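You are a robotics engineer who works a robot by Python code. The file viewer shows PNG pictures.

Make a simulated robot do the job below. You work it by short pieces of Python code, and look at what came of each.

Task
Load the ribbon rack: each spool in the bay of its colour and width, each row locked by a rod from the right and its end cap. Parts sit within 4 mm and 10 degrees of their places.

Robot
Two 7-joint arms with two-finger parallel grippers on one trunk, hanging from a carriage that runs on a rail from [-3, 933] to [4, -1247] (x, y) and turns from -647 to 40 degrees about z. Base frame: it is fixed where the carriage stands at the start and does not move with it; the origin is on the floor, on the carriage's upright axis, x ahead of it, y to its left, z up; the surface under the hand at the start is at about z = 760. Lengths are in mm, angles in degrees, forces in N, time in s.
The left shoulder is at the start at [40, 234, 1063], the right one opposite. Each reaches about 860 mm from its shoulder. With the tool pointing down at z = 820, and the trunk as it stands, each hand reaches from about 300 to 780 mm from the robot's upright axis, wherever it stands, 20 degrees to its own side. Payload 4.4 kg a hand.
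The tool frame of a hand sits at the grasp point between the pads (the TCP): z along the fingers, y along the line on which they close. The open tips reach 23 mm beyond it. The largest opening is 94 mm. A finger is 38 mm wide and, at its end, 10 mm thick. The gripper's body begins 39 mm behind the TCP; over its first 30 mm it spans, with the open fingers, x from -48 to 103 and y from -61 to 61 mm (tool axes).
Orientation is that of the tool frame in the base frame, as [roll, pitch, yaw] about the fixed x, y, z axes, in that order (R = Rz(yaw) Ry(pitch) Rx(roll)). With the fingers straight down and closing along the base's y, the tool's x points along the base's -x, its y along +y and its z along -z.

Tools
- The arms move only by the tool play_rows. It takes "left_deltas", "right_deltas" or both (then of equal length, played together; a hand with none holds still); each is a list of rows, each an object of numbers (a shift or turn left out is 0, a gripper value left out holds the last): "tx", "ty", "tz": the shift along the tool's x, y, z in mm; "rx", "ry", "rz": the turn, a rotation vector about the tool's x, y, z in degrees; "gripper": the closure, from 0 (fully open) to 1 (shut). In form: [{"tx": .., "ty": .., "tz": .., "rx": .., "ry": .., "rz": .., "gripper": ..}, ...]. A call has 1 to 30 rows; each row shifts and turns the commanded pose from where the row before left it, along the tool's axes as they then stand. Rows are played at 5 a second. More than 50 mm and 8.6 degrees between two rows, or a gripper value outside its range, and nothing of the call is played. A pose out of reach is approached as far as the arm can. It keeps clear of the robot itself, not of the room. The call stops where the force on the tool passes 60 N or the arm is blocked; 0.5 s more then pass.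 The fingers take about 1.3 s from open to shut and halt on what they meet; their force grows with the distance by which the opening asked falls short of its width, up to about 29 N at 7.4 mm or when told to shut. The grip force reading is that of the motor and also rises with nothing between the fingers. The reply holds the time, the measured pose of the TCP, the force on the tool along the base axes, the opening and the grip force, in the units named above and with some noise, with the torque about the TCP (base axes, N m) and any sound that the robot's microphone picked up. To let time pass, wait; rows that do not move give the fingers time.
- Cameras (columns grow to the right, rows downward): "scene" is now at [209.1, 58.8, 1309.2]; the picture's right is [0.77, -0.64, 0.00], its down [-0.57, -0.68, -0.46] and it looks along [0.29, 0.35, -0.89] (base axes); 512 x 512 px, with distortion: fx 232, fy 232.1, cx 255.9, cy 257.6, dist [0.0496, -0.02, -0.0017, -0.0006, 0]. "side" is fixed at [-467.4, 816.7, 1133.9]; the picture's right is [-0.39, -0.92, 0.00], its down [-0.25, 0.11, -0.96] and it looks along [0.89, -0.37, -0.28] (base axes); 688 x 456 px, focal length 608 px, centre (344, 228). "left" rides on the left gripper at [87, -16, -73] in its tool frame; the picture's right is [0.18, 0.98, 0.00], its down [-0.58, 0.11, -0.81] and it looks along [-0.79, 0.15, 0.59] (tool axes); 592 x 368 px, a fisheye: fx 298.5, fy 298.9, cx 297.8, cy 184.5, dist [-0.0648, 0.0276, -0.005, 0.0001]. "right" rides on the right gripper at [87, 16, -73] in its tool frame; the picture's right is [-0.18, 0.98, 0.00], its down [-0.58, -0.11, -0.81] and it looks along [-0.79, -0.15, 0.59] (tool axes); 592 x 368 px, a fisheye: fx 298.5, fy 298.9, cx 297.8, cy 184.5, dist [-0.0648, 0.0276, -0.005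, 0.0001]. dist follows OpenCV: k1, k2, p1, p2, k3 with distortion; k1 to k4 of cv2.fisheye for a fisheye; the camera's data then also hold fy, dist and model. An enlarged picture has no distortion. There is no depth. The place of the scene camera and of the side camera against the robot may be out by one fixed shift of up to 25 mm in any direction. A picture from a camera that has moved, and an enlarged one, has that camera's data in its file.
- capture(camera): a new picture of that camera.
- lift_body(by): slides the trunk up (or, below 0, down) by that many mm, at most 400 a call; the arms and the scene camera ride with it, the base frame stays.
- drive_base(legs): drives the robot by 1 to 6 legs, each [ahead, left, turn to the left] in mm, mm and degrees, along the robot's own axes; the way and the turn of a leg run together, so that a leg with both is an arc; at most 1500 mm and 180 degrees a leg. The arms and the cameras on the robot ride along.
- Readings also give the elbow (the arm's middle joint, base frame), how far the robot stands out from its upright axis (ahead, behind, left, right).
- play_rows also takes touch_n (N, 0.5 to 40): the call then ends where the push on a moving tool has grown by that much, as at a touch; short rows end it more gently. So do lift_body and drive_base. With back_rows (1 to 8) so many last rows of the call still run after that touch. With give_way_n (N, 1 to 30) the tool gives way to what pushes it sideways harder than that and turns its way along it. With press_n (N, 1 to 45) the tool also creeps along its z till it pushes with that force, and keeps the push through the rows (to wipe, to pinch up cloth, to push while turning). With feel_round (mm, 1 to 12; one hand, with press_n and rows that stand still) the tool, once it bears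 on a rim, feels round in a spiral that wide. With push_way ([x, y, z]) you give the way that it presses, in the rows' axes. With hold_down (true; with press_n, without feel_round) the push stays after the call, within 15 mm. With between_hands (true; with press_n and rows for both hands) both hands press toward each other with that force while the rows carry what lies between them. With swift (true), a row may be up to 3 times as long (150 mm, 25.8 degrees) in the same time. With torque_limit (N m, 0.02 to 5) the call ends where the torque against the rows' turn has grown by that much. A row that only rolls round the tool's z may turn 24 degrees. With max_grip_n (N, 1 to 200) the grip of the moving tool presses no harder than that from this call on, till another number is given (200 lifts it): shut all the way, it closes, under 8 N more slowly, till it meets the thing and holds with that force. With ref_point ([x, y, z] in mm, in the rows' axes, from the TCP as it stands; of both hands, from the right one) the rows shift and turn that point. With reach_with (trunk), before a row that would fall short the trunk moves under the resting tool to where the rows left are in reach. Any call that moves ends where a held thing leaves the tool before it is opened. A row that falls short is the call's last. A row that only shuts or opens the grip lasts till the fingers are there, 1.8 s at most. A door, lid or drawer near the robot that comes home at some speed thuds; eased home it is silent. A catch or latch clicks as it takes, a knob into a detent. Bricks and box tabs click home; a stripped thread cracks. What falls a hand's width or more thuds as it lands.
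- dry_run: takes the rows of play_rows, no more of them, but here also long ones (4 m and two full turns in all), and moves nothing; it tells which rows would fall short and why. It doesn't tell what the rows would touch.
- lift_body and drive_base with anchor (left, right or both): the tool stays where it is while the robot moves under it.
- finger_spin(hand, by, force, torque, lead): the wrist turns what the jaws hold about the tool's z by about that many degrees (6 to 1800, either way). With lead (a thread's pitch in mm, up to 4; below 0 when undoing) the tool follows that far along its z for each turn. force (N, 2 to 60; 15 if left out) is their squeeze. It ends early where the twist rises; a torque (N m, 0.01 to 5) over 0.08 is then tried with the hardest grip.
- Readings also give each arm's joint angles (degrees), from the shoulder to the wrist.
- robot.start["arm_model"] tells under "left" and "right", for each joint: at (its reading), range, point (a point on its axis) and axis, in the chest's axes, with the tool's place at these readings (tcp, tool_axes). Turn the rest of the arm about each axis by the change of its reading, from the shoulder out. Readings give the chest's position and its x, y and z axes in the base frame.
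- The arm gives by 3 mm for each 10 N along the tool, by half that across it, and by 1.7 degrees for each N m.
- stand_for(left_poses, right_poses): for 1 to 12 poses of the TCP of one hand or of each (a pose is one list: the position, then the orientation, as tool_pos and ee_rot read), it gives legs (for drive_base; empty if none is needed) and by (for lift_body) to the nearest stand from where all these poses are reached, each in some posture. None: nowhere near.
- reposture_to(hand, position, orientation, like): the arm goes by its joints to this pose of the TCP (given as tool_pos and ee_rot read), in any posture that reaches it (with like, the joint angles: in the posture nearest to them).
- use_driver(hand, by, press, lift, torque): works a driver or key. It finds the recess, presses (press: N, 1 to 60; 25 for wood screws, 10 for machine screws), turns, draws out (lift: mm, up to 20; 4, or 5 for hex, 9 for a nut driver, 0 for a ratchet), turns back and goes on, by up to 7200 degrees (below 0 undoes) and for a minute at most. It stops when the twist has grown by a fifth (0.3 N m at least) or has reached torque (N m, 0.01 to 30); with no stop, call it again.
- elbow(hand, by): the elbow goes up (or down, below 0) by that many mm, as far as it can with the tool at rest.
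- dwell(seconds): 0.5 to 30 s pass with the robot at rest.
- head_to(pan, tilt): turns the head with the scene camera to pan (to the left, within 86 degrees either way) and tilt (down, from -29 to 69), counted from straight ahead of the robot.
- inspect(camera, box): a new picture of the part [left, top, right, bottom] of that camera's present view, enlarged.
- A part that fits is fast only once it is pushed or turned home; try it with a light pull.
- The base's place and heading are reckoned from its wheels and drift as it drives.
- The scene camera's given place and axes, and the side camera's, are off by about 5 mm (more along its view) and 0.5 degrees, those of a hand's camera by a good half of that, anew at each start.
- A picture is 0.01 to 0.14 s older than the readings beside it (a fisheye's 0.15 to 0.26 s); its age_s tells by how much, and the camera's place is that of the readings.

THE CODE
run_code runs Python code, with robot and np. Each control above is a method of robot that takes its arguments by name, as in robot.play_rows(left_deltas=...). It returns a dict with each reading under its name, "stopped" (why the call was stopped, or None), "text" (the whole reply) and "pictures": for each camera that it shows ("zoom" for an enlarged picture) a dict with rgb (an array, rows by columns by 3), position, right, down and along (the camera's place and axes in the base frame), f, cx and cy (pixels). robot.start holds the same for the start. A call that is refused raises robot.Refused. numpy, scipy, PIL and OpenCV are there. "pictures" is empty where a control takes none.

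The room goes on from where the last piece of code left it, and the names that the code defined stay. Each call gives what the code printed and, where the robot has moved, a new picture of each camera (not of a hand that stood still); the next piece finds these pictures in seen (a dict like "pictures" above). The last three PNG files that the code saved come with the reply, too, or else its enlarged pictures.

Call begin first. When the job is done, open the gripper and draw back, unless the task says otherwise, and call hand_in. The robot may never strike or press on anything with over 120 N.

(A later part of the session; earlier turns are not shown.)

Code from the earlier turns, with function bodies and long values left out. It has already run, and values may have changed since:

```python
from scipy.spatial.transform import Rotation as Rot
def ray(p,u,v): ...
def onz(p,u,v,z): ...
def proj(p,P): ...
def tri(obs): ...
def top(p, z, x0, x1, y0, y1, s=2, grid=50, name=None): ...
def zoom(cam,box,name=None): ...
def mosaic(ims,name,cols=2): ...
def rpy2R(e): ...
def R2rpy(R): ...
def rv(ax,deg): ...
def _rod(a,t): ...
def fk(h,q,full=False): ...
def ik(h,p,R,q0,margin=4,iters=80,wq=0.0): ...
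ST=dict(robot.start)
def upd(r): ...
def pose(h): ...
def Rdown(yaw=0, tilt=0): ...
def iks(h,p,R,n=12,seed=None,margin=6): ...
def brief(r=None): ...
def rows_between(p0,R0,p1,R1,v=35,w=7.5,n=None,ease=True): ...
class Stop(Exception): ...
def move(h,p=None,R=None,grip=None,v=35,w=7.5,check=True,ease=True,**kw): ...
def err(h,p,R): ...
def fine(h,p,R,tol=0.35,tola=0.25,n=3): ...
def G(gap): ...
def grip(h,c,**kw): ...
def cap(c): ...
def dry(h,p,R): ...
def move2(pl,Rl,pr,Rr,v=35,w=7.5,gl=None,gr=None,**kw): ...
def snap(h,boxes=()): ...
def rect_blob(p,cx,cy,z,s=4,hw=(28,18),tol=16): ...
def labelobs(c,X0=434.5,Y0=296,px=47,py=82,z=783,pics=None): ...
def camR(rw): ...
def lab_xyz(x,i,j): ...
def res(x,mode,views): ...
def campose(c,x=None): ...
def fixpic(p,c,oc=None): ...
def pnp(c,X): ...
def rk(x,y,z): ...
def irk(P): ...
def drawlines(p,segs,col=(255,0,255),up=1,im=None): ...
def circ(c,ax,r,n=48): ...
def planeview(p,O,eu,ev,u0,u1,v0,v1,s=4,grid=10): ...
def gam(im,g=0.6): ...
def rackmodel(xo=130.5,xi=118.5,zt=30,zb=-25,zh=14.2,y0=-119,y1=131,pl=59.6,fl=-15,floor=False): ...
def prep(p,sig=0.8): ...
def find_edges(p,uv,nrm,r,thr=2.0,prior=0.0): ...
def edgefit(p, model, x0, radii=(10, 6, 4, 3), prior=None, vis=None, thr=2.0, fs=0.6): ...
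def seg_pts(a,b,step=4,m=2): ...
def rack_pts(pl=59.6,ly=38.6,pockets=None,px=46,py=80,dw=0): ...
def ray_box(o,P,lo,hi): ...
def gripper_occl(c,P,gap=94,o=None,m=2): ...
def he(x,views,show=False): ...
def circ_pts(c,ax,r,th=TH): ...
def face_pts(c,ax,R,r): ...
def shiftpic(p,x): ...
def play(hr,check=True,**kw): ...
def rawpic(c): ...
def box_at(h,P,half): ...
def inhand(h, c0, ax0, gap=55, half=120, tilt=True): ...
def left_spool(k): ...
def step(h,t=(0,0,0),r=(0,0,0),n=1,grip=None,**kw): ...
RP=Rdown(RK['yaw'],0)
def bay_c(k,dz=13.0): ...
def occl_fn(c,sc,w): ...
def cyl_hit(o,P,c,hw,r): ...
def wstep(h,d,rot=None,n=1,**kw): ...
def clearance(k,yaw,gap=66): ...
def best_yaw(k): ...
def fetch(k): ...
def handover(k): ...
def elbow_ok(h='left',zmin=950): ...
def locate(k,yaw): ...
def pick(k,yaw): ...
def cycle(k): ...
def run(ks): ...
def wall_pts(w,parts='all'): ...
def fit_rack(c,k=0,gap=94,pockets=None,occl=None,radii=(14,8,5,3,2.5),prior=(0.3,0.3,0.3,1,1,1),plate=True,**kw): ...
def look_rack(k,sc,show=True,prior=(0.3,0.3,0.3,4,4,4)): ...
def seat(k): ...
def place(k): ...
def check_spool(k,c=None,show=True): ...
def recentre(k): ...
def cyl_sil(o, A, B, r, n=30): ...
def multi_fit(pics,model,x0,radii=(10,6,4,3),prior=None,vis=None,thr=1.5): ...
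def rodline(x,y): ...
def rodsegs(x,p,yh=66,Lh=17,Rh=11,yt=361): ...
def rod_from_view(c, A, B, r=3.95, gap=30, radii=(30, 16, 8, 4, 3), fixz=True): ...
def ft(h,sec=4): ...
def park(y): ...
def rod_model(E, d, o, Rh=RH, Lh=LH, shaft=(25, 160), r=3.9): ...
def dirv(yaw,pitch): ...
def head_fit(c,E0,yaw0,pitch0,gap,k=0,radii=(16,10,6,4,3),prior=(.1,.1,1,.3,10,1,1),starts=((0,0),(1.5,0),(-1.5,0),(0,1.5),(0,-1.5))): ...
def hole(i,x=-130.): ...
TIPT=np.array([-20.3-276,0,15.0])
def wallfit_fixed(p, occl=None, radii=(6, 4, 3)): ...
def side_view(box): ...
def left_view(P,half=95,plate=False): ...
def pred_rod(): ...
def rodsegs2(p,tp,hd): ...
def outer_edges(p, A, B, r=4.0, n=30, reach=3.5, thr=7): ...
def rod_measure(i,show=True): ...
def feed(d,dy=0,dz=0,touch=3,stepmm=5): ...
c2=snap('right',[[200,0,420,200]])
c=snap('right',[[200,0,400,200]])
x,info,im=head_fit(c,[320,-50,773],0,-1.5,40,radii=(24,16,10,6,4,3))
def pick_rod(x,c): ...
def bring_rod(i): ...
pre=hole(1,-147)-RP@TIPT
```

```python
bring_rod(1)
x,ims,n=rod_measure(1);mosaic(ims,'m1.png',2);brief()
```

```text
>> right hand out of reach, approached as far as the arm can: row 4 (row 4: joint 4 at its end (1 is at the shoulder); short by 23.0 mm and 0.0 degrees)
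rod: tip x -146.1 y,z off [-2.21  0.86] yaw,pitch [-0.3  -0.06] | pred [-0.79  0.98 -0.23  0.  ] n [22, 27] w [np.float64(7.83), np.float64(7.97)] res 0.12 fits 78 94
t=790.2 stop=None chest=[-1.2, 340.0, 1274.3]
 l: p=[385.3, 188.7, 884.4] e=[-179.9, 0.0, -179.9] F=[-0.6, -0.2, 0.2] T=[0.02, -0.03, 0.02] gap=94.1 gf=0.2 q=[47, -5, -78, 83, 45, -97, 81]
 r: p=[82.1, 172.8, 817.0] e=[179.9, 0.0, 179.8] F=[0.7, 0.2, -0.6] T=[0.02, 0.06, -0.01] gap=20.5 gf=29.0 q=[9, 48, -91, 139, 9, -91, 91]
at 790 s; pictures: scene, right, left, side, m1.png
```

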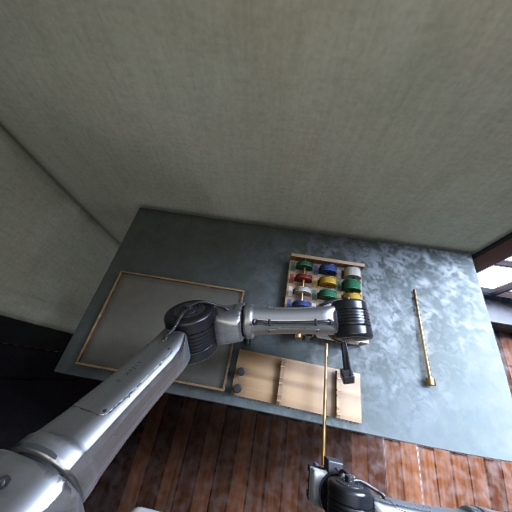

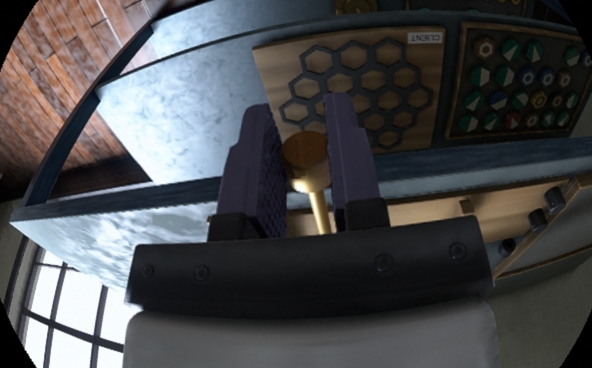

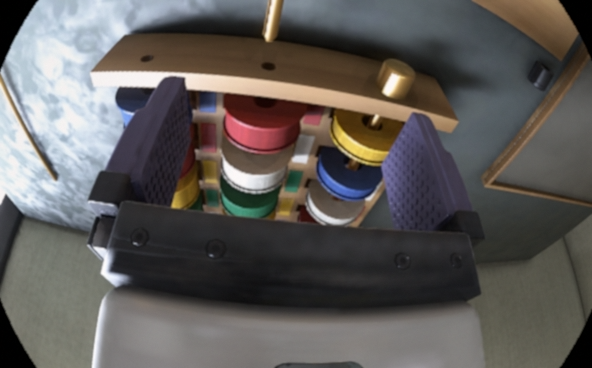

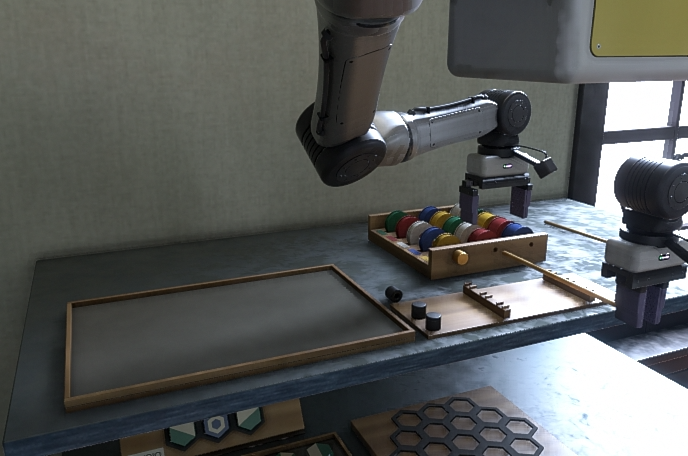

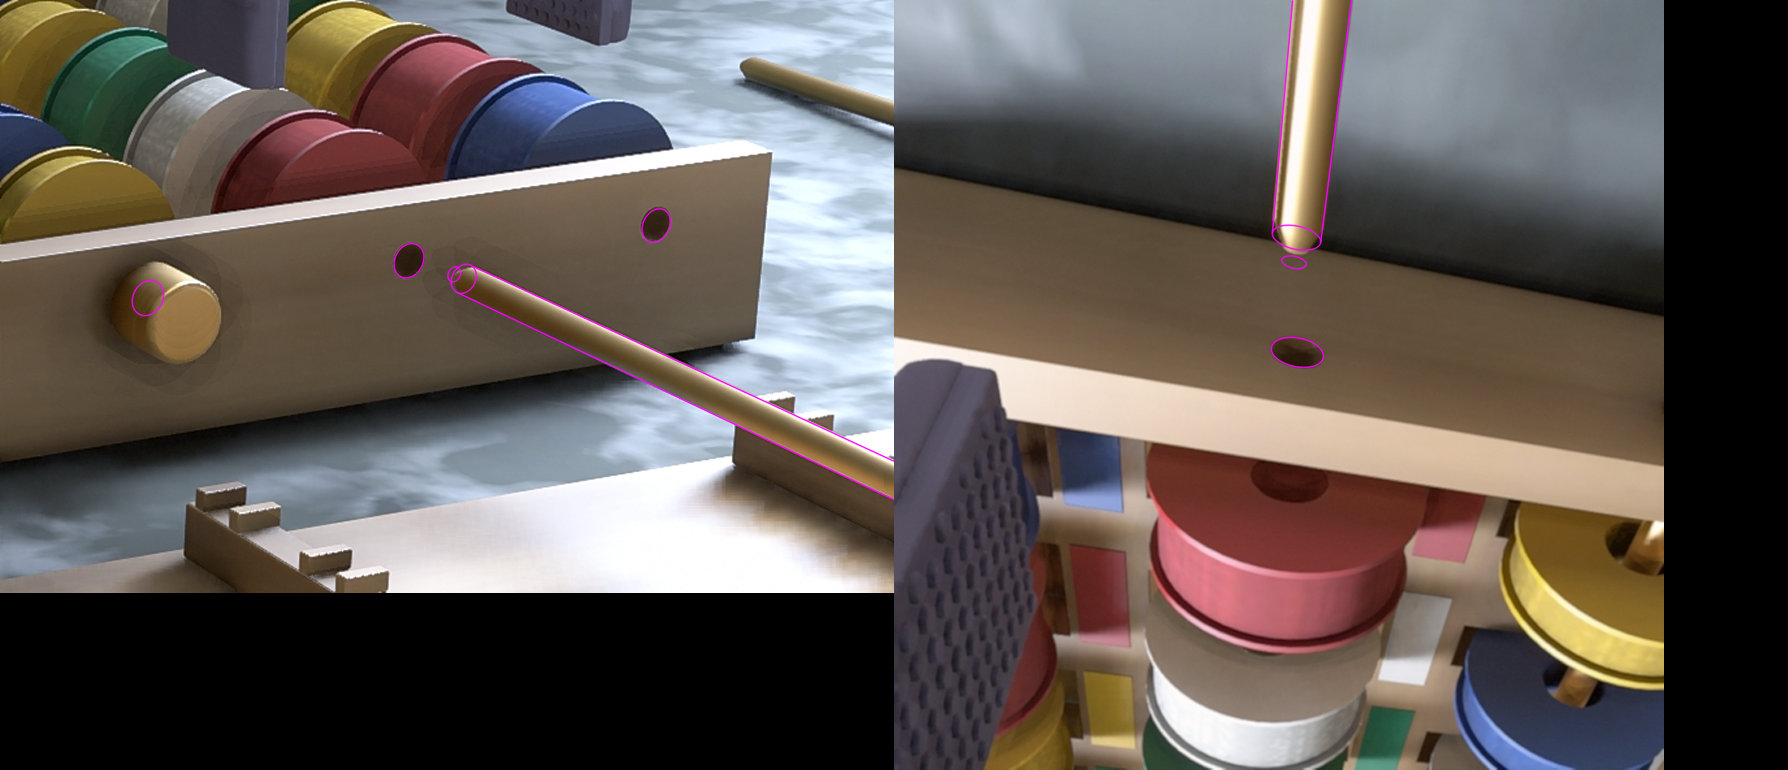

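```python
def align_and_feed(i,x):
    dyaw=-x[2];dp=-x[3]*0.7
    wstep('right',[10,-x[0]-np.radians(dyaw)*296,-x[1]-np.radians(dp)*296],rot=[0,-dp,dyaw],n=2)
    for it in range(3):
        x,ims,n=rod_measure(i)
        if n<8: mosaic(ims,'m1.png',2);raise Stop('poor fit')
        if np.abs(x[:2]).max()<0.9: break
        wstep('right',[0,-x[0],-x[1]])
    else: raise Stop('no alignment')
    feed(2,-x[0]*0.7,-x[1]*0.7)
    r=feed(25)
    if not r['stopped']: r=feed(40)
    lv,lc,xl,infl=left_view(hole(i,-110));ims.append(lv['rgb'])
    mosaic(ims,'m1.png',2)
    return r
r=align_and_feed(1,x);brief()
```

```text
rod: tip x -136.9 y,z off [-1.47  0.27] yaw,pitch [-0.32 -0.16] | pred [-0.52 -0.04 -0.23 -0.1 ] n [24, 36] w [np.float64(7.83), np.float64(8.01)] res 0.11 fits 77 93
rod: tip x -135.9 y,z off [-0.23 -0.9 ] yaw,pitch [-0.34 -0.1 ] | pred [ 0.7  -0.72 -0.23  0.  ] n [25, 37] w [np.float64(7.84), np.float64(7.99)] res 0.14 fits 77 98
tip [-135.74    0.98   13.33] free F [0.0, 0.3, -1.1] T [0.04, 0.06, 0.01]
tip [-109.54    0.96   13.93] free F [-0.5, -0.9, -0.1] T [-0.04, 0.06, 0.01]
tip [-69.24   1.24  13.23] free F [0.1, -0.6, -0.9] T [0.01, 0.06, -0.01]
t=797.0 stop=None chest=[-0.9, 340.4, 1274.1]
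 l: p=[385.3, 188.6, 884.5] e=[-179.9, 0.0, -179.9] F=[0.3, -0.2, 0.2] T=[0.0, 0.0, -0.03] gap=94.1 gf=0.1 q=[47, -5, -78, 83, 45, -97, 81]
 r: p=[158.7, 174.8, 815.4] e=[179.9, 0.0, 179.8] F=[-0.3, 0.2, -1.0] T=[0.01, 0.08, -0.01] gap=20.5 gf=28.9 q=[17, 47, -84, 135, 21, -90, 86]
at 797 s; pictures: scene, right, side, m1.png
```

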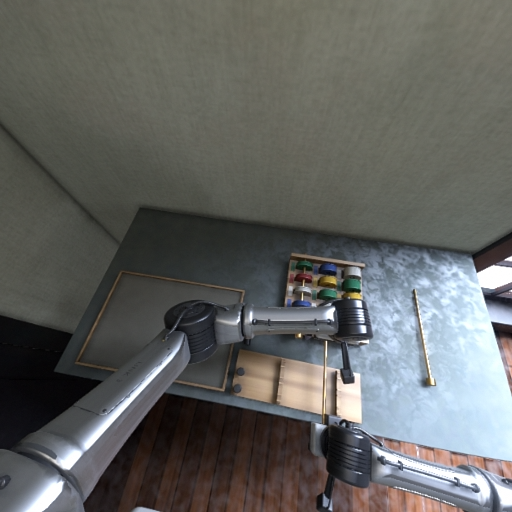

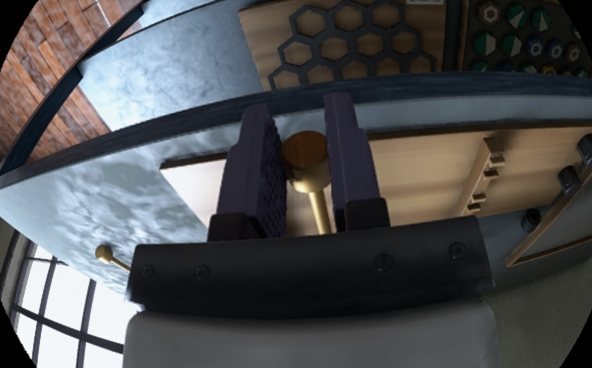

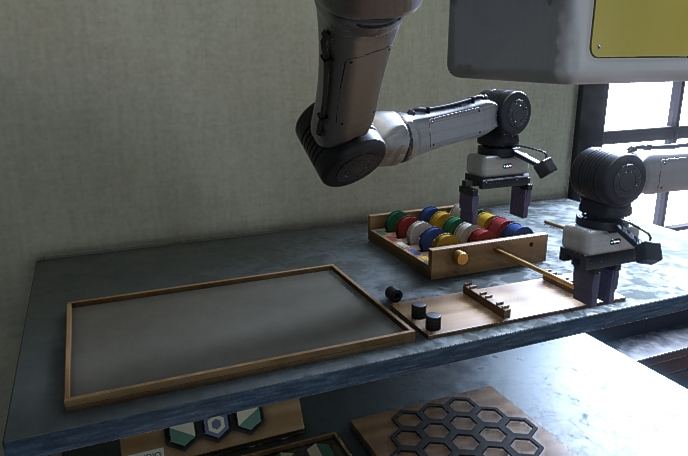

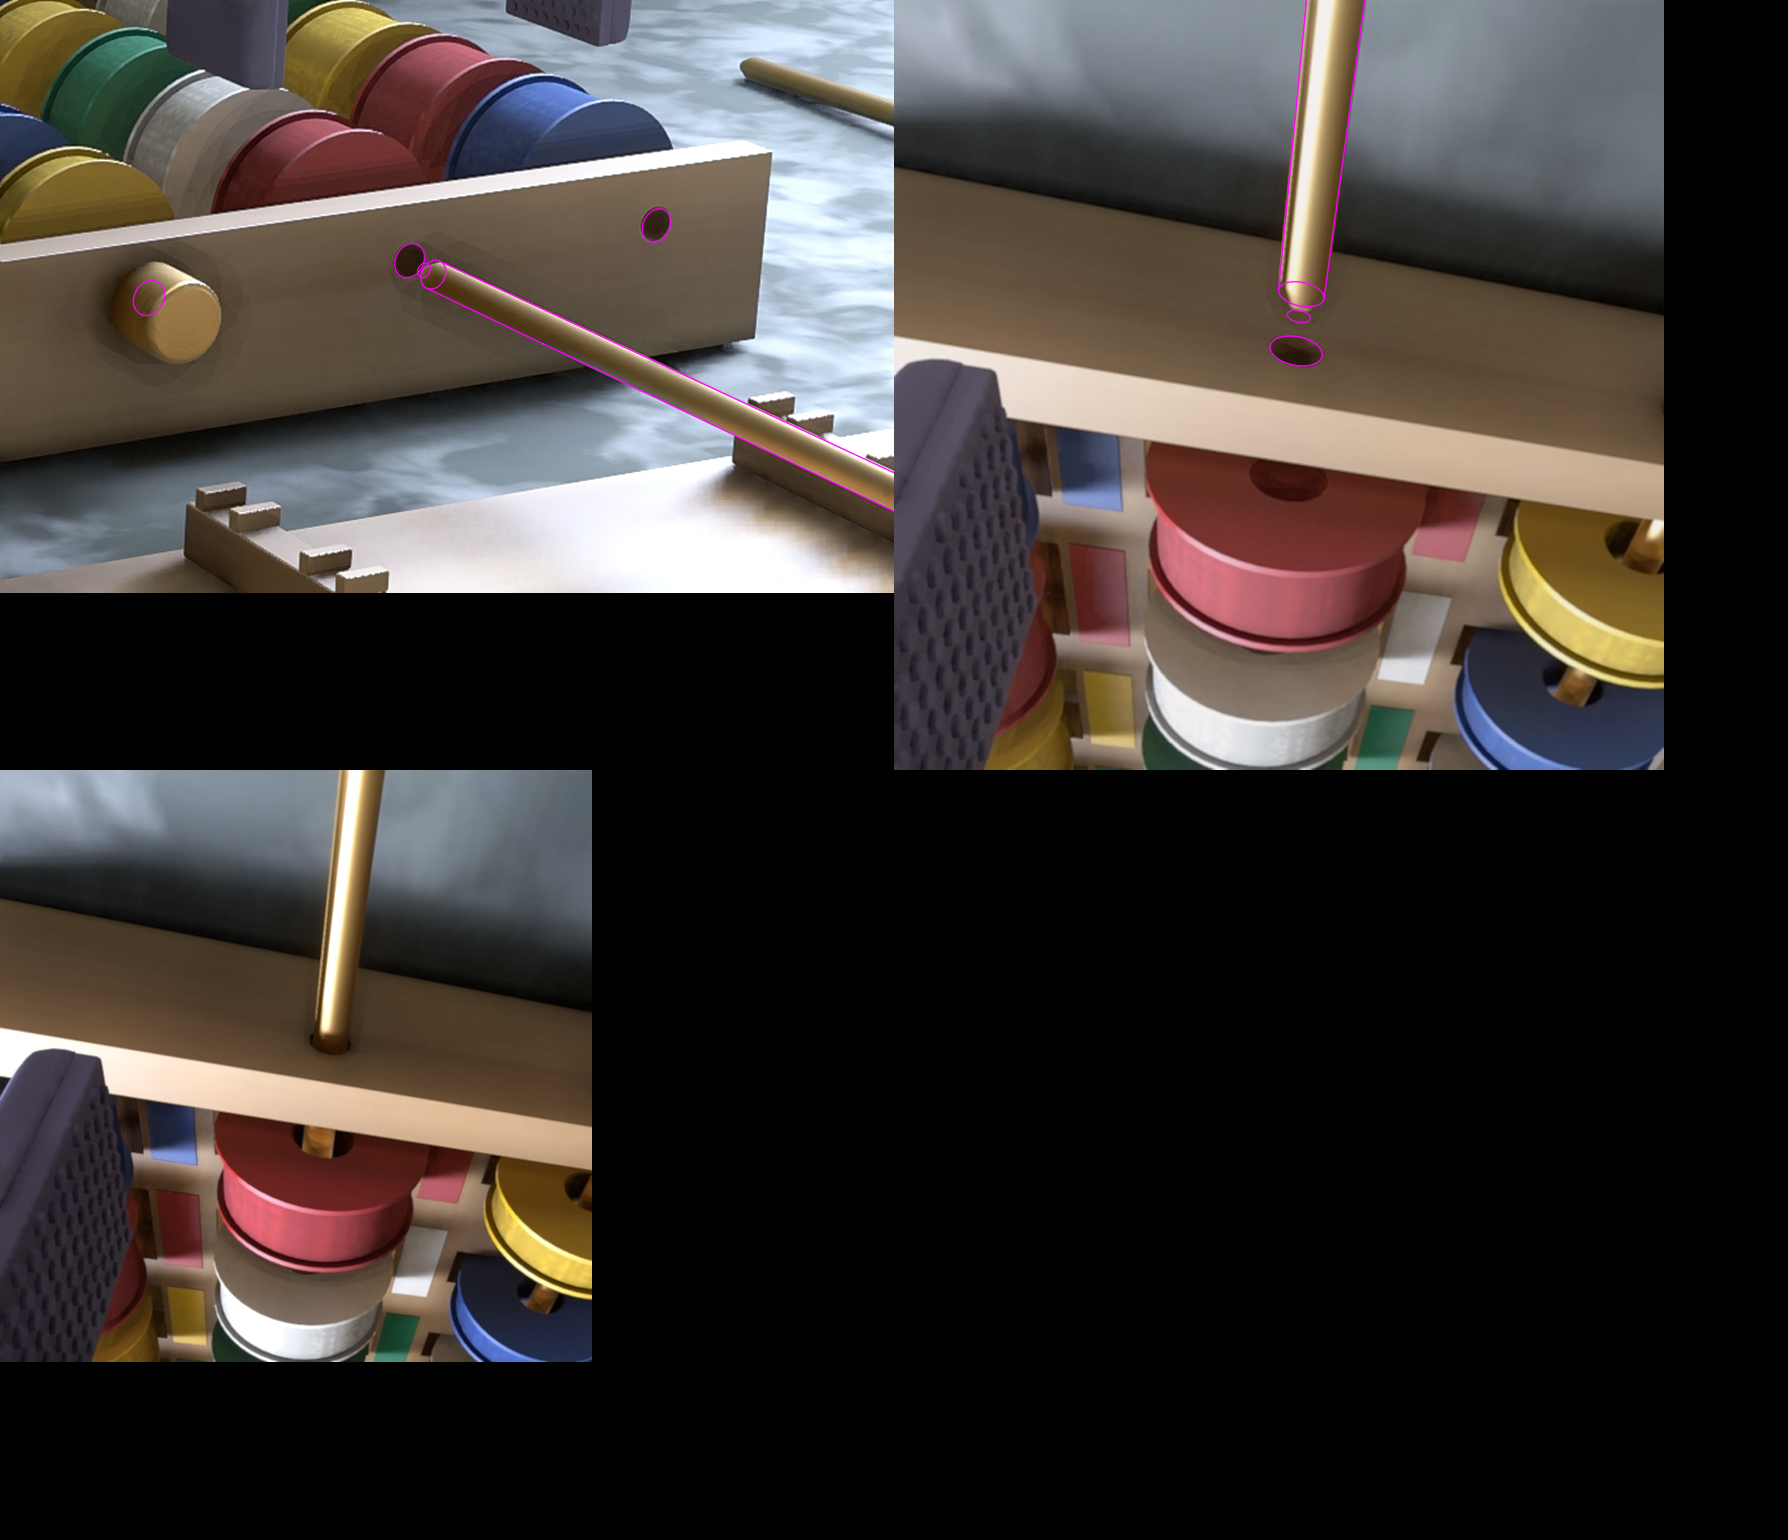

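```python
print(dry('left',[610,250,895],Rdown(-80,0))['text'])
move('left',[610,250,895],Rdown(-80,0))
for d in(45,45,45,45):
    r=feed(d,dy=-0.3)
    if r['stopped']: break
c=snap('left',[box_at('left',hole(1,108),50)])
mosaic([gam(c['z'][0]['rgb'],0.7),zoom('right',[200,60,420,260])],'m1.png',2);brief()
```

```text
every row is in reach
tip [-24.97   0.15  14.32] free F [0.1, -0.9, -1.7] T [0.03, 0.05, 0.0]
tip [19.76  0.53 13.23] free F [0.2, 1.0, 0.0] T [0.01, 0.08, 0.02]
tip [66.06 -0.11 12.93] free F [0.5, -0.3, -0.6] T [0.02, 0.03, -0.01]
tip [110.89   1.51  14.45] free F [0.1, -0.2, -1.7] T [-0.01, 0.04, -0.07]
t=809.4 stop=None chest=[-0.8, 338.7, 1276.4]
 l: p=[607.7, 250.4, 896.1] e=[180.0, 0.3, 99.9] F=[-0.6, -0.3, -0.4] T=[-0.03, 0.01, 0.0] gap=94.1 gf=0.0 q=[66, -13, -80, 33, 64, -78, -34]
 r: p=[339.1, 173.6, 815.9] e=[-180.0, 0.1, 180.0] F=[1.2, -1.9, -1.7] T=[-0.01, 0.06, -0.09] gap=20.5 gf=29.3 q=[32, 42, -74, 116, 42, -86, 70]
at 809 s; pictures: scene, right, left, side, m1.png
```

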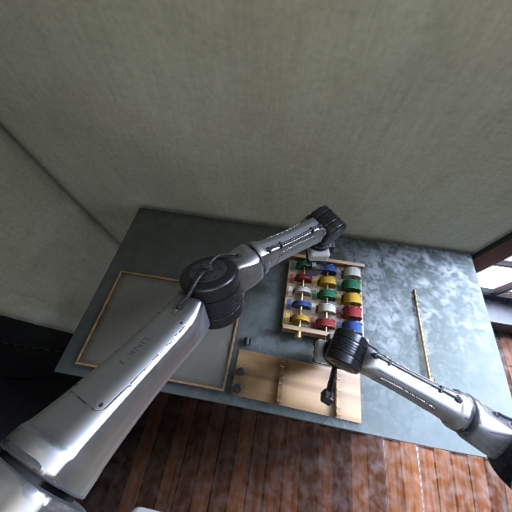

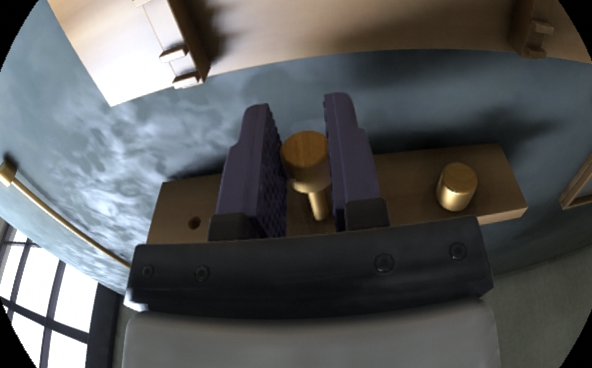

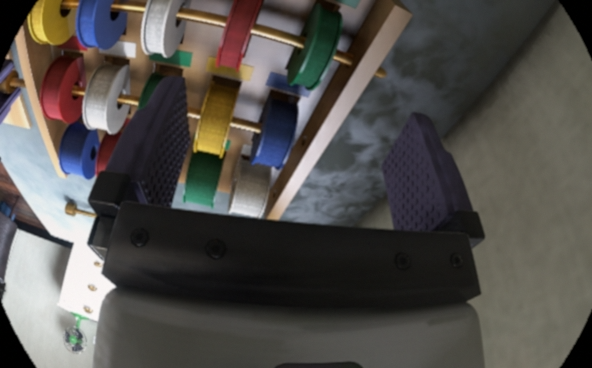

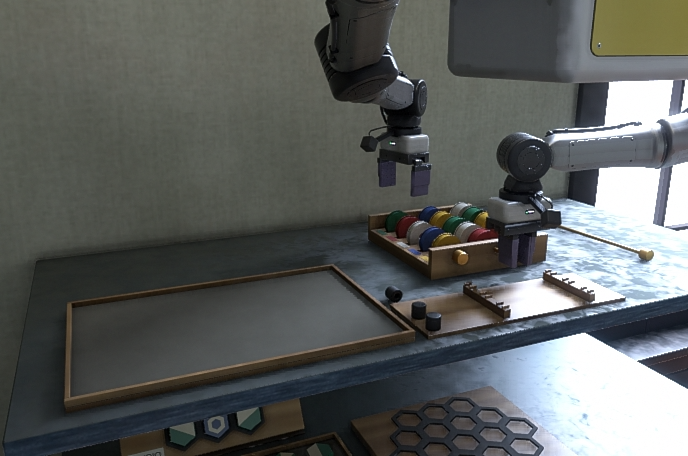

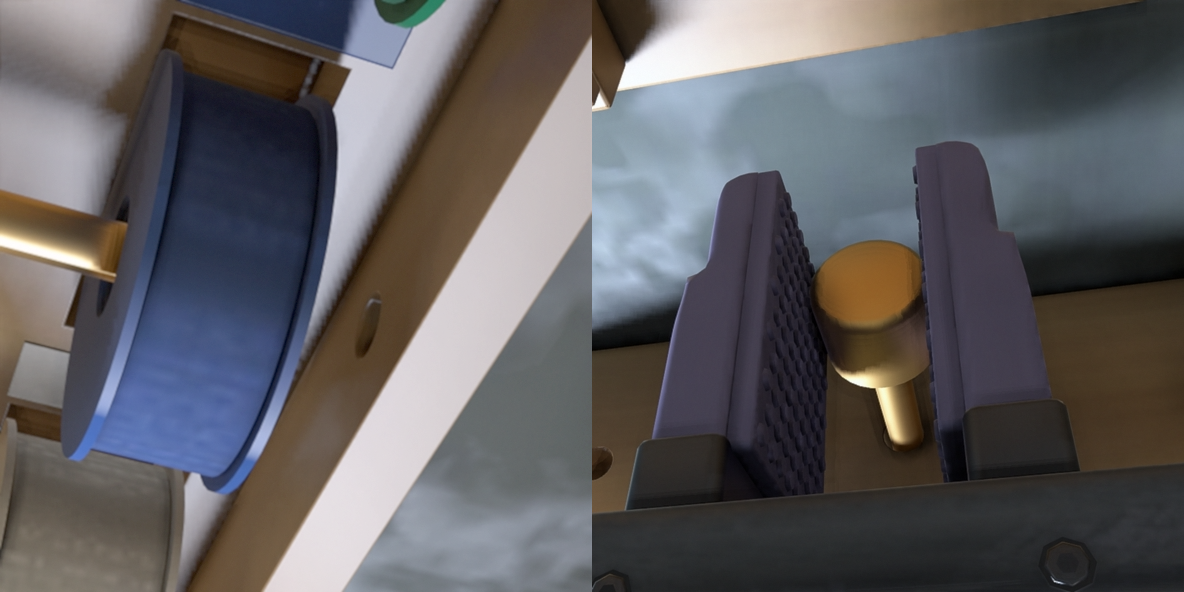

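```python
r=feed(4,dy=-0.5,dz=-0.3,stepmm=2)
r=feed(12,stepmm=2.5)
if not r['stopped']: r=feed(26,stepmm=2.5)
c=snap('left',[box_at('left',hole(1,120),55)])
mosaic([gam(c['z'][0]['rgb'],0.7),zoom('right',[200,60,420,260])],'m1.png',2);brief()
```

```text
tip [114.29   1.41  13.65] free F [0.0, -1.4, 0.1] T [-0.05, 0.02, -0.05]
tip [126.99   1.39  12.75] free F [-1.2, -1.3, 0.4] T [0.02, -0.14, -0.08]
   >> stopped in row 11 (right hand): the force on the tool changed by as much as was asked; the commanded pose now lies on the row's line, as far along as the tool got
tip [146.06   1.2   14.03] stop F [0.7, 0.5, -0.4] T [-0.02, 0.07, 0.02]
t=814.7 stop=None chest=[-0.9, 338.9, 1276.2]
 l: p=[607.6, 250.7, 896.0] e=[180.0, 0.3, 99.9] F=[1.3, -0.1, 0.1] T=[0.03, 0.01, -0.01] gap=94.1 gf=0.0 q=[66, -13, -80, 33, 64, -78, -34]
 r: p=[374.4, 173.2, 816.0] e=[-180.0, 0.0, -179.9] F=[0.3, -0.7, -0.8] T=[0.01, 0.05, 0.0] gap=20.5 gf=29.4 q=[36, 40, -74, 110, 45, -84, 66]
at 815 s; pictures: scene, right, side, m1.png
```

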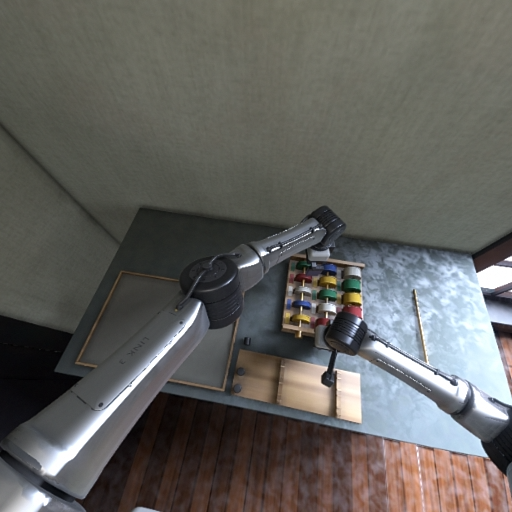

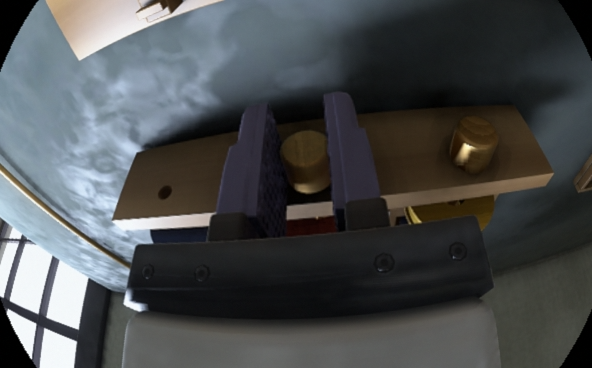

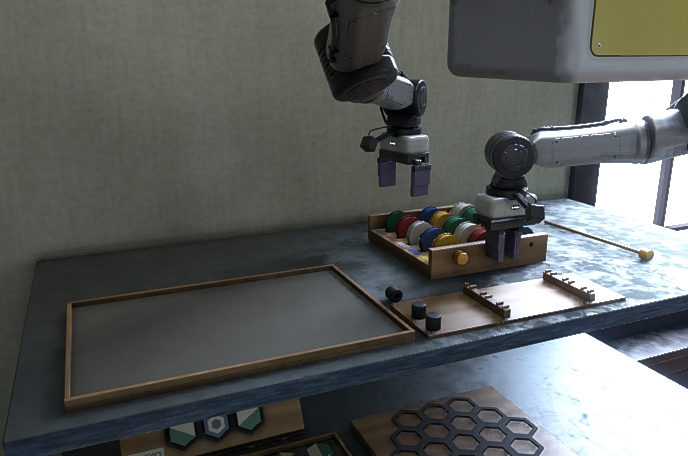

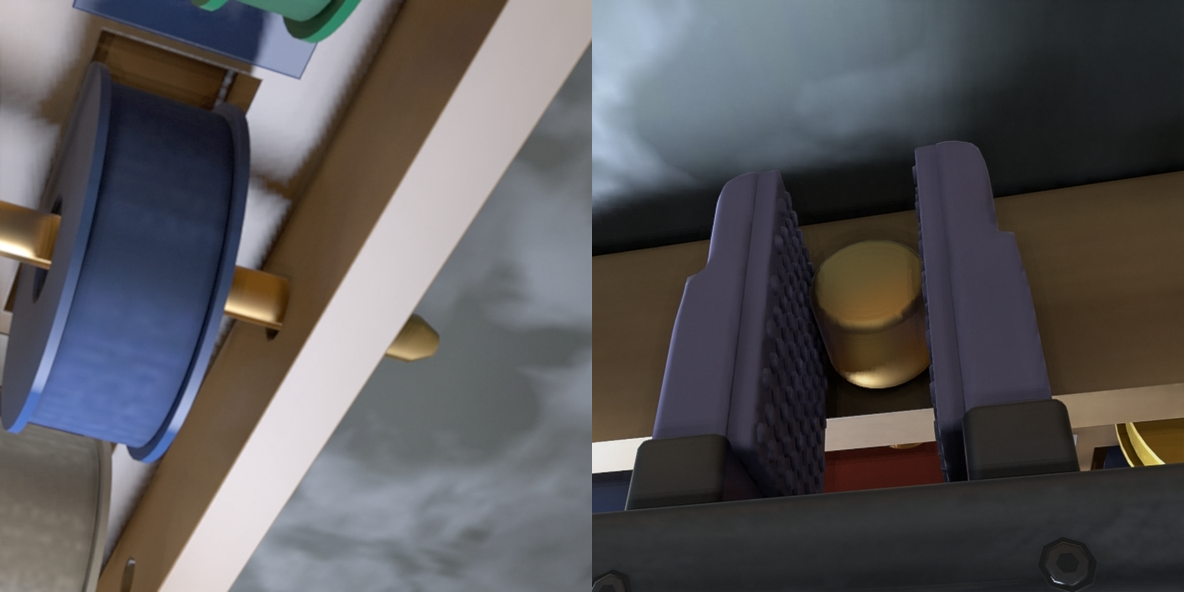

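```python
grip('right',G(40));step('right',(6,0,-60),n=3)
move('left',[480,400,920],Rdown(-30,0))
upd(robot.lift_body(by=45))
move('right',[306,-130,838],RP)
c=snap('right',[[200,0,400,200]])
x,info,im=head_fit(c,[318,-130,773],0,-1.5,40,radii=(24,16,10,6,4,3));print(x,info);mosaic([im],'m1.png',1);brief()
```

```text
[ 449.54 -145.64  606.01   -1.93   -1.5    23.99   37.21] {'n': [141], 'inl': 106, 'med': 0.53}
t=823.1 stop=None chest=[-1.3, 339.5, 1319.7]
 l: p=[479.3, 398.4, 964.3] e=[179.8, -0.1, 150.0] F=[0.0, 0.1, 0.1] T=[0.0, -0.01, 0.0] gap=94.1 gf=0.1 q=[54, 23, -74, 97, 58, -94, 38]
 r: p=[305.1, -129.0, 839.3] e=[-180.0, 0.0, -179.9] F=[-0.1, 0.0, -0.1] T=[0.0, -0.03, 0.03] gap=39.6 gf=0.0 q=[22, 76, -69, 105, 60, -51, 36]
at 823 s; pictures: scene, right, left, side, m1.png
```

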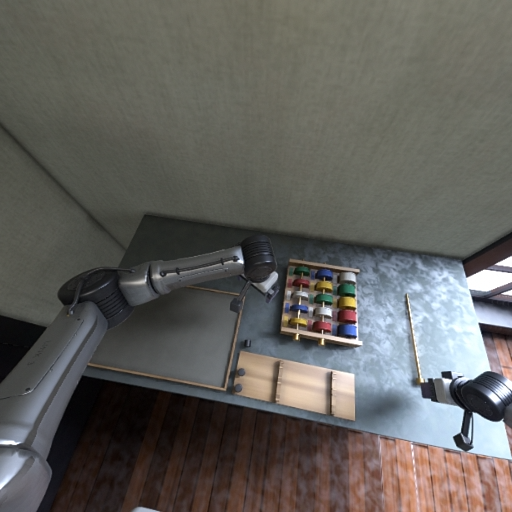

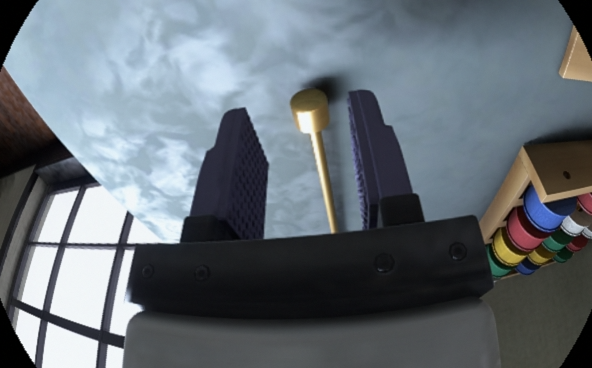

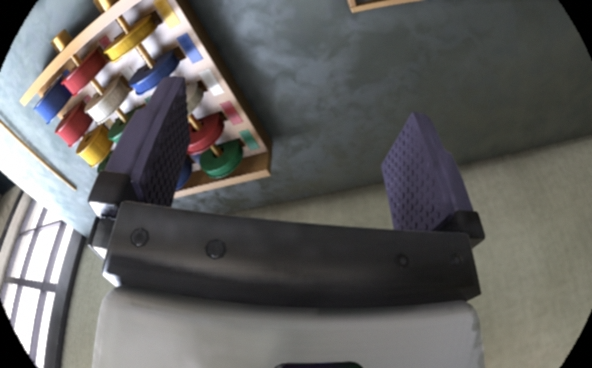

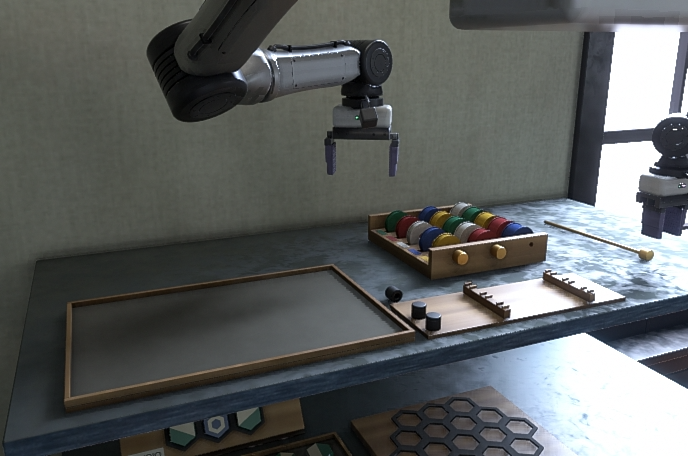

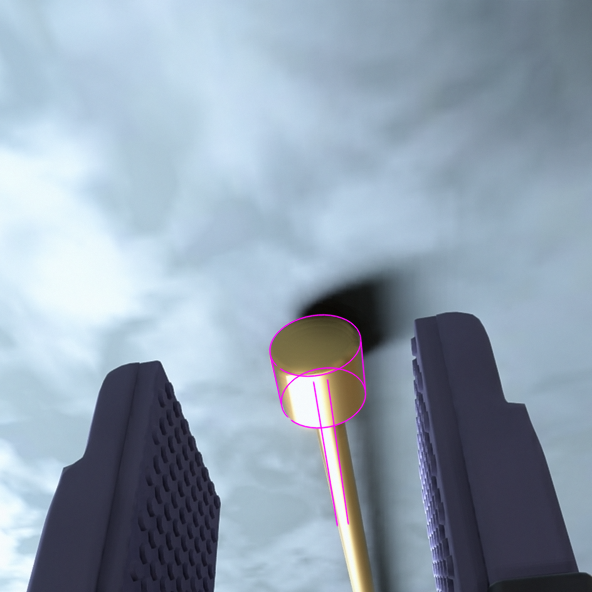

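```python
x,info,im=head_fit(c,[320,-129.3,772.5],0,-1.5,40,radii=(8,6,4,3),prior=(.1,.1,1,3,30,300,300));print(x,info)
p=fixpic(c['z'][0],c);d=dirv(x[3],-1.48)
o,nr=outer_edges(p,x[:3]+d*40,x[:3]+d*110,n=30,reach=3,thr=5);ok=np.abs(o[:,3]-8)<0.8
Pp=np.array([onz(p,u,v,x[2]-np.sin(np.radians(1.48))*(40+70*s_)) for s_,u,v,_ in o[ok]]);pf=np.polyfit(Pp[:,0],Pp[:,1],1)
print(ok.sum(),np.degrees(pf[0]),np.polyval(pf,x[0]),np.median(o[:,3]));mosaic([im],'m1.png',1)
```

```text
[ 322.88 -129.22  771.44    0.11   -1.5    11.     17.  ] {'n': [122], 'inl': 102, 'med': 0.34}
9 0.15037338813433435 -129.33625768244764 9.961500640193684
at 823 s; pictures: m1.png
```

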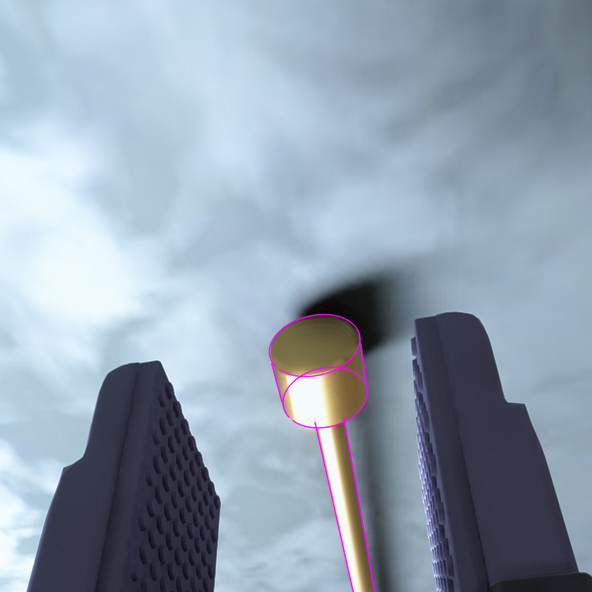

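```python
x[2]+=0.4
pick_rod(x,c)
pre=hole(2,-147)-RP@TIPT
move('right',[pre[0]+10,-20,845],RP,v=25)
move('right',[pre[0],pre[1],836],RP,v=25)
move('right',pre,RP,v=15)
print(dry('left',[385,hole(2)[1]+16,890],Rdown(0,0))['text'])
move('left',[385,hole(2)[1]+16,890],Rdown(0,0))
x,ims,n=rod_measure(2);mosaic(ims,'m1.png',2);brief()
```

```text
rel [ 14.87  -0.23 -52.38]
gap 20.5 [0.5, 0.0, 0.4] [ 320.1 -128.4  786.7]
every row is in reach
rod: tip x -146.7 y,z off [ 0.33 -1.17] yaw,pitch [ 0.19 -0.19] | pred [-0.05 -0.34  0.17 -0.1 ] n [19, 22] w [np.float64(7.74), np.float64(7.88)] res 0.09 fits 87 68
t=837.2 stop=None chest=[-1.3, 339.5, 1320.3]
 l: p=[388.7, 109.4, 890.6] e=[-179.8, 0.1, -179.9] F=[0.0, -0.9, -0.3] T=[-0.02, 0.02, -0.01] gap=94.1 gf=0.0 q=[45, -19, -79, 60, 41, -89, 76]
 r: p=[81.9, 91.4, 816.2] e=[180.0, -0.1, -179.8] F=[-0.2, 1.0, -0.1] T=[0.01, 0.04, -0.01] gap=20.5 gf=28.7 q=[1, 61, -83, 132, 8, -72, 84]
at 837 s; pictures: scene, right, left, side, m1.png
```

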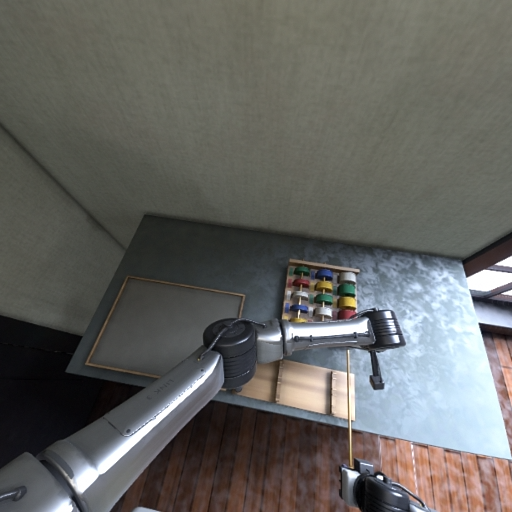

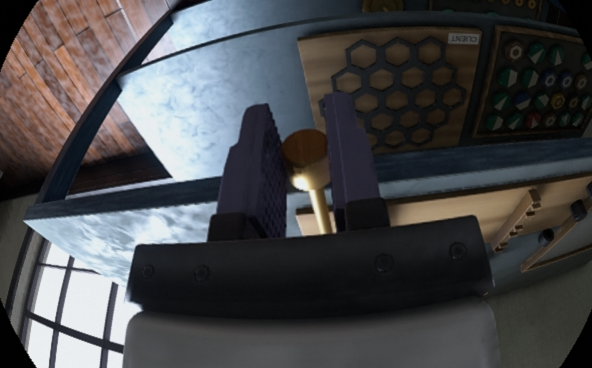

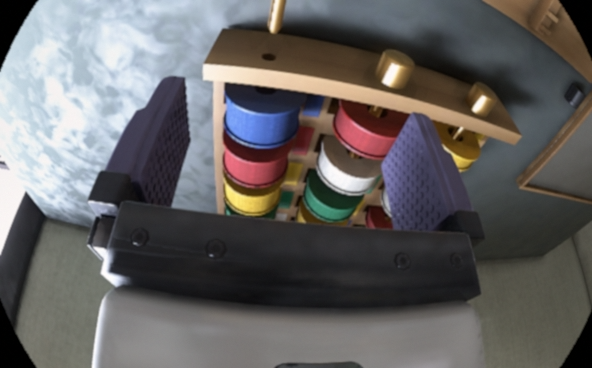

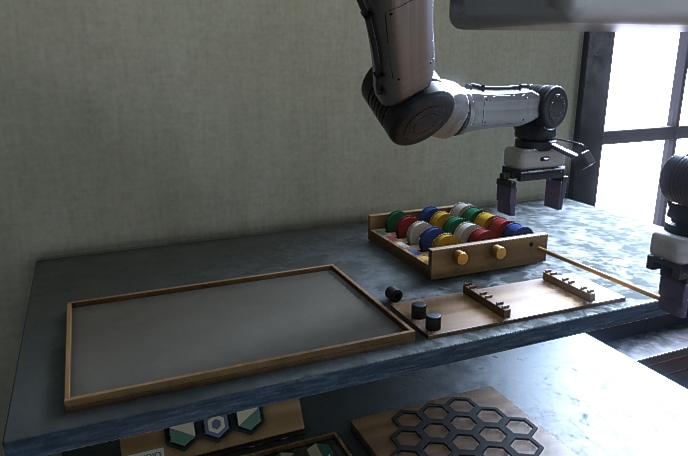

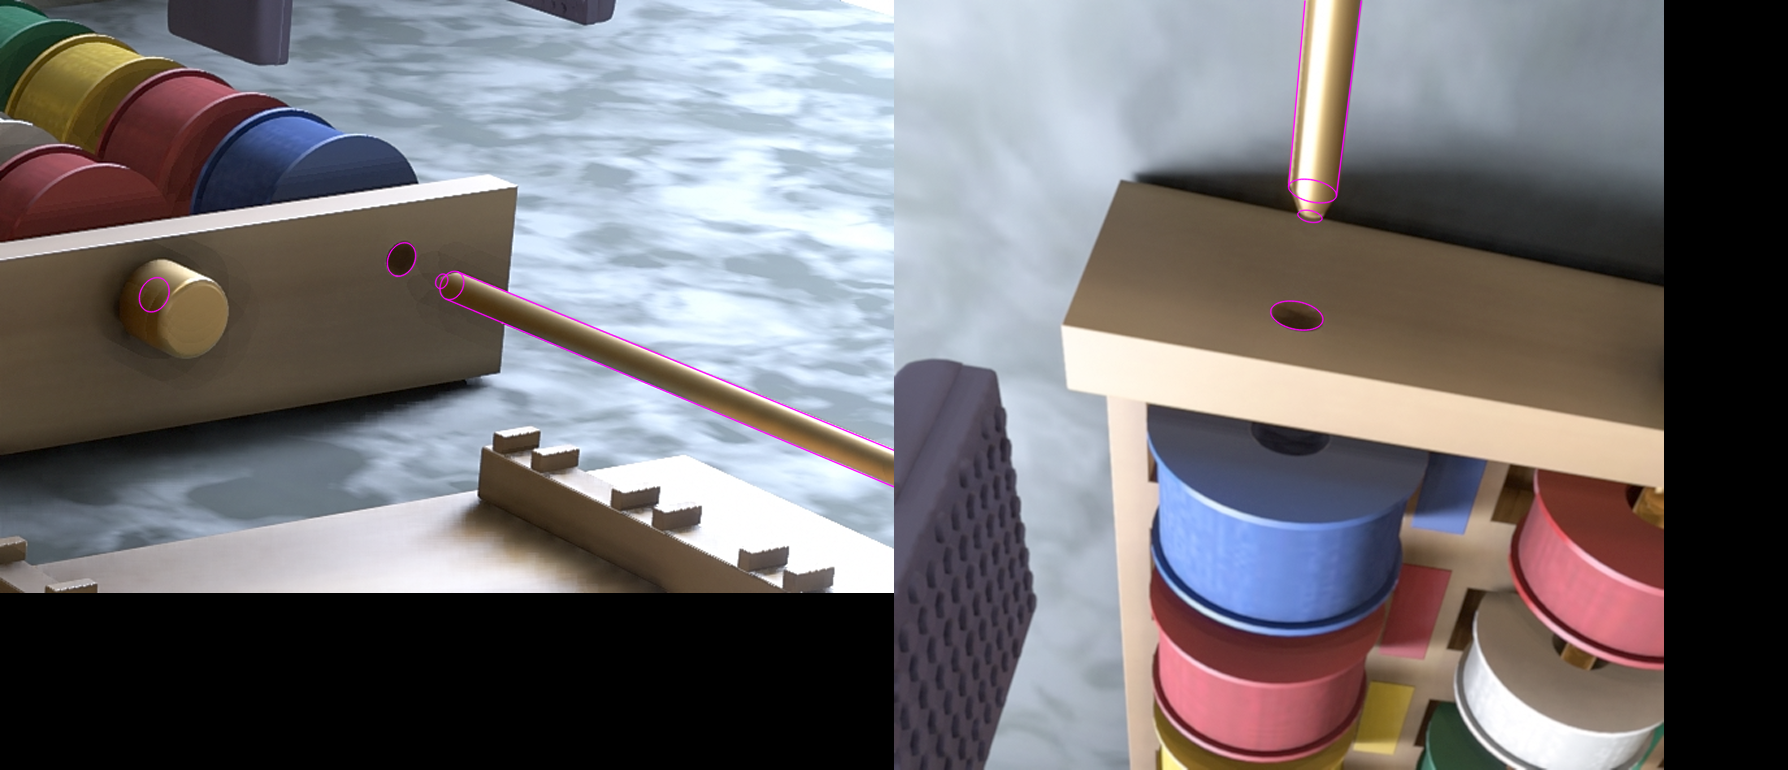

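```python
x[2:]=0
r=align_and_feed(2,x)
if not r['stopped']:
    print(dry('left',[540,250,920],Rdown(-50,0))['text'])
    move('left',[540,250,920],Rdown(-50,0))
    for d in(45,45,45,45):
        r=feed(d,dy=0.1,dz=-0.1)
        if r['stopped']: break
    mosaic([zoom('scene',[315,245,385,315]),zoom('right',[200,60,420,260])],'m2.png',2)
brief()
```

```text
rod: tip x -135.4 y,z off [-0.03  0.64] yaw,pitch [ 0.26 -0.17] | pred [-0.76  1.36  0.17 -0.1 ] n [21, 33] w [np.float64(7.73), np.float64(7.94)] res 0.11 fits 89 67
tip [-135.    -79.96   15.11] free F [-0.1, -0.6, -1.2] T [-0.01, 0.1, -0.01]
tip [-107.6   -79.47   14.21] free F [0.0, 0.0, -0.3] T [0.01, 0.06, 0.02]
tip [-70.9  -80.09  15.11] free F [-0.2, 0.1, -0.8] T [-0.01, 0.07, -0.02]
every row is in reach
tip [-24.3  -79.78  15.92] free F [1.1, 0.2, -0.6] T [-0.02, 0.05, 0.0]
tip [ 21.59 -79.98  14.92] free F [0.5, 0.5, 0.0] T [0.02, 0.04, 0.07]
tip [ 66.06 -79.76  13.6 ] free F [0.5, 0.2, -1.1] T [0.04, 0.08, 0.08]
tip [110.37 -79.3   13.2 ] free F [-0.6, 1.7, -0.6] T [0.05, 0.07, 0.1]
t=854.1 stop=None chest=[-1.3, 339.7, 1320.3]
 l: p=[538.2, 251.2, 918.5] e=[179.8, -0.1, 130.0] F=[0.3, 0.2, -0.4] T=[-0.03, 0.01, 0.0] gap=94.1 gf=0.1 q=[59, -3, -79, 59, 57, -84, 11]
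 r: p=[338.7, 91.6, 816.2] e=[179.8, -0.2, -179.7] F=[-0.6, 1.7, -0.6] T=[0.05, 0.07, 0.1] gap=20.5 gf=29.5 q=[28, 50, -72, 110, 43, -74, 60]
at 854 s; pictures: scene, right, left, side, m1.png, m2.png
```

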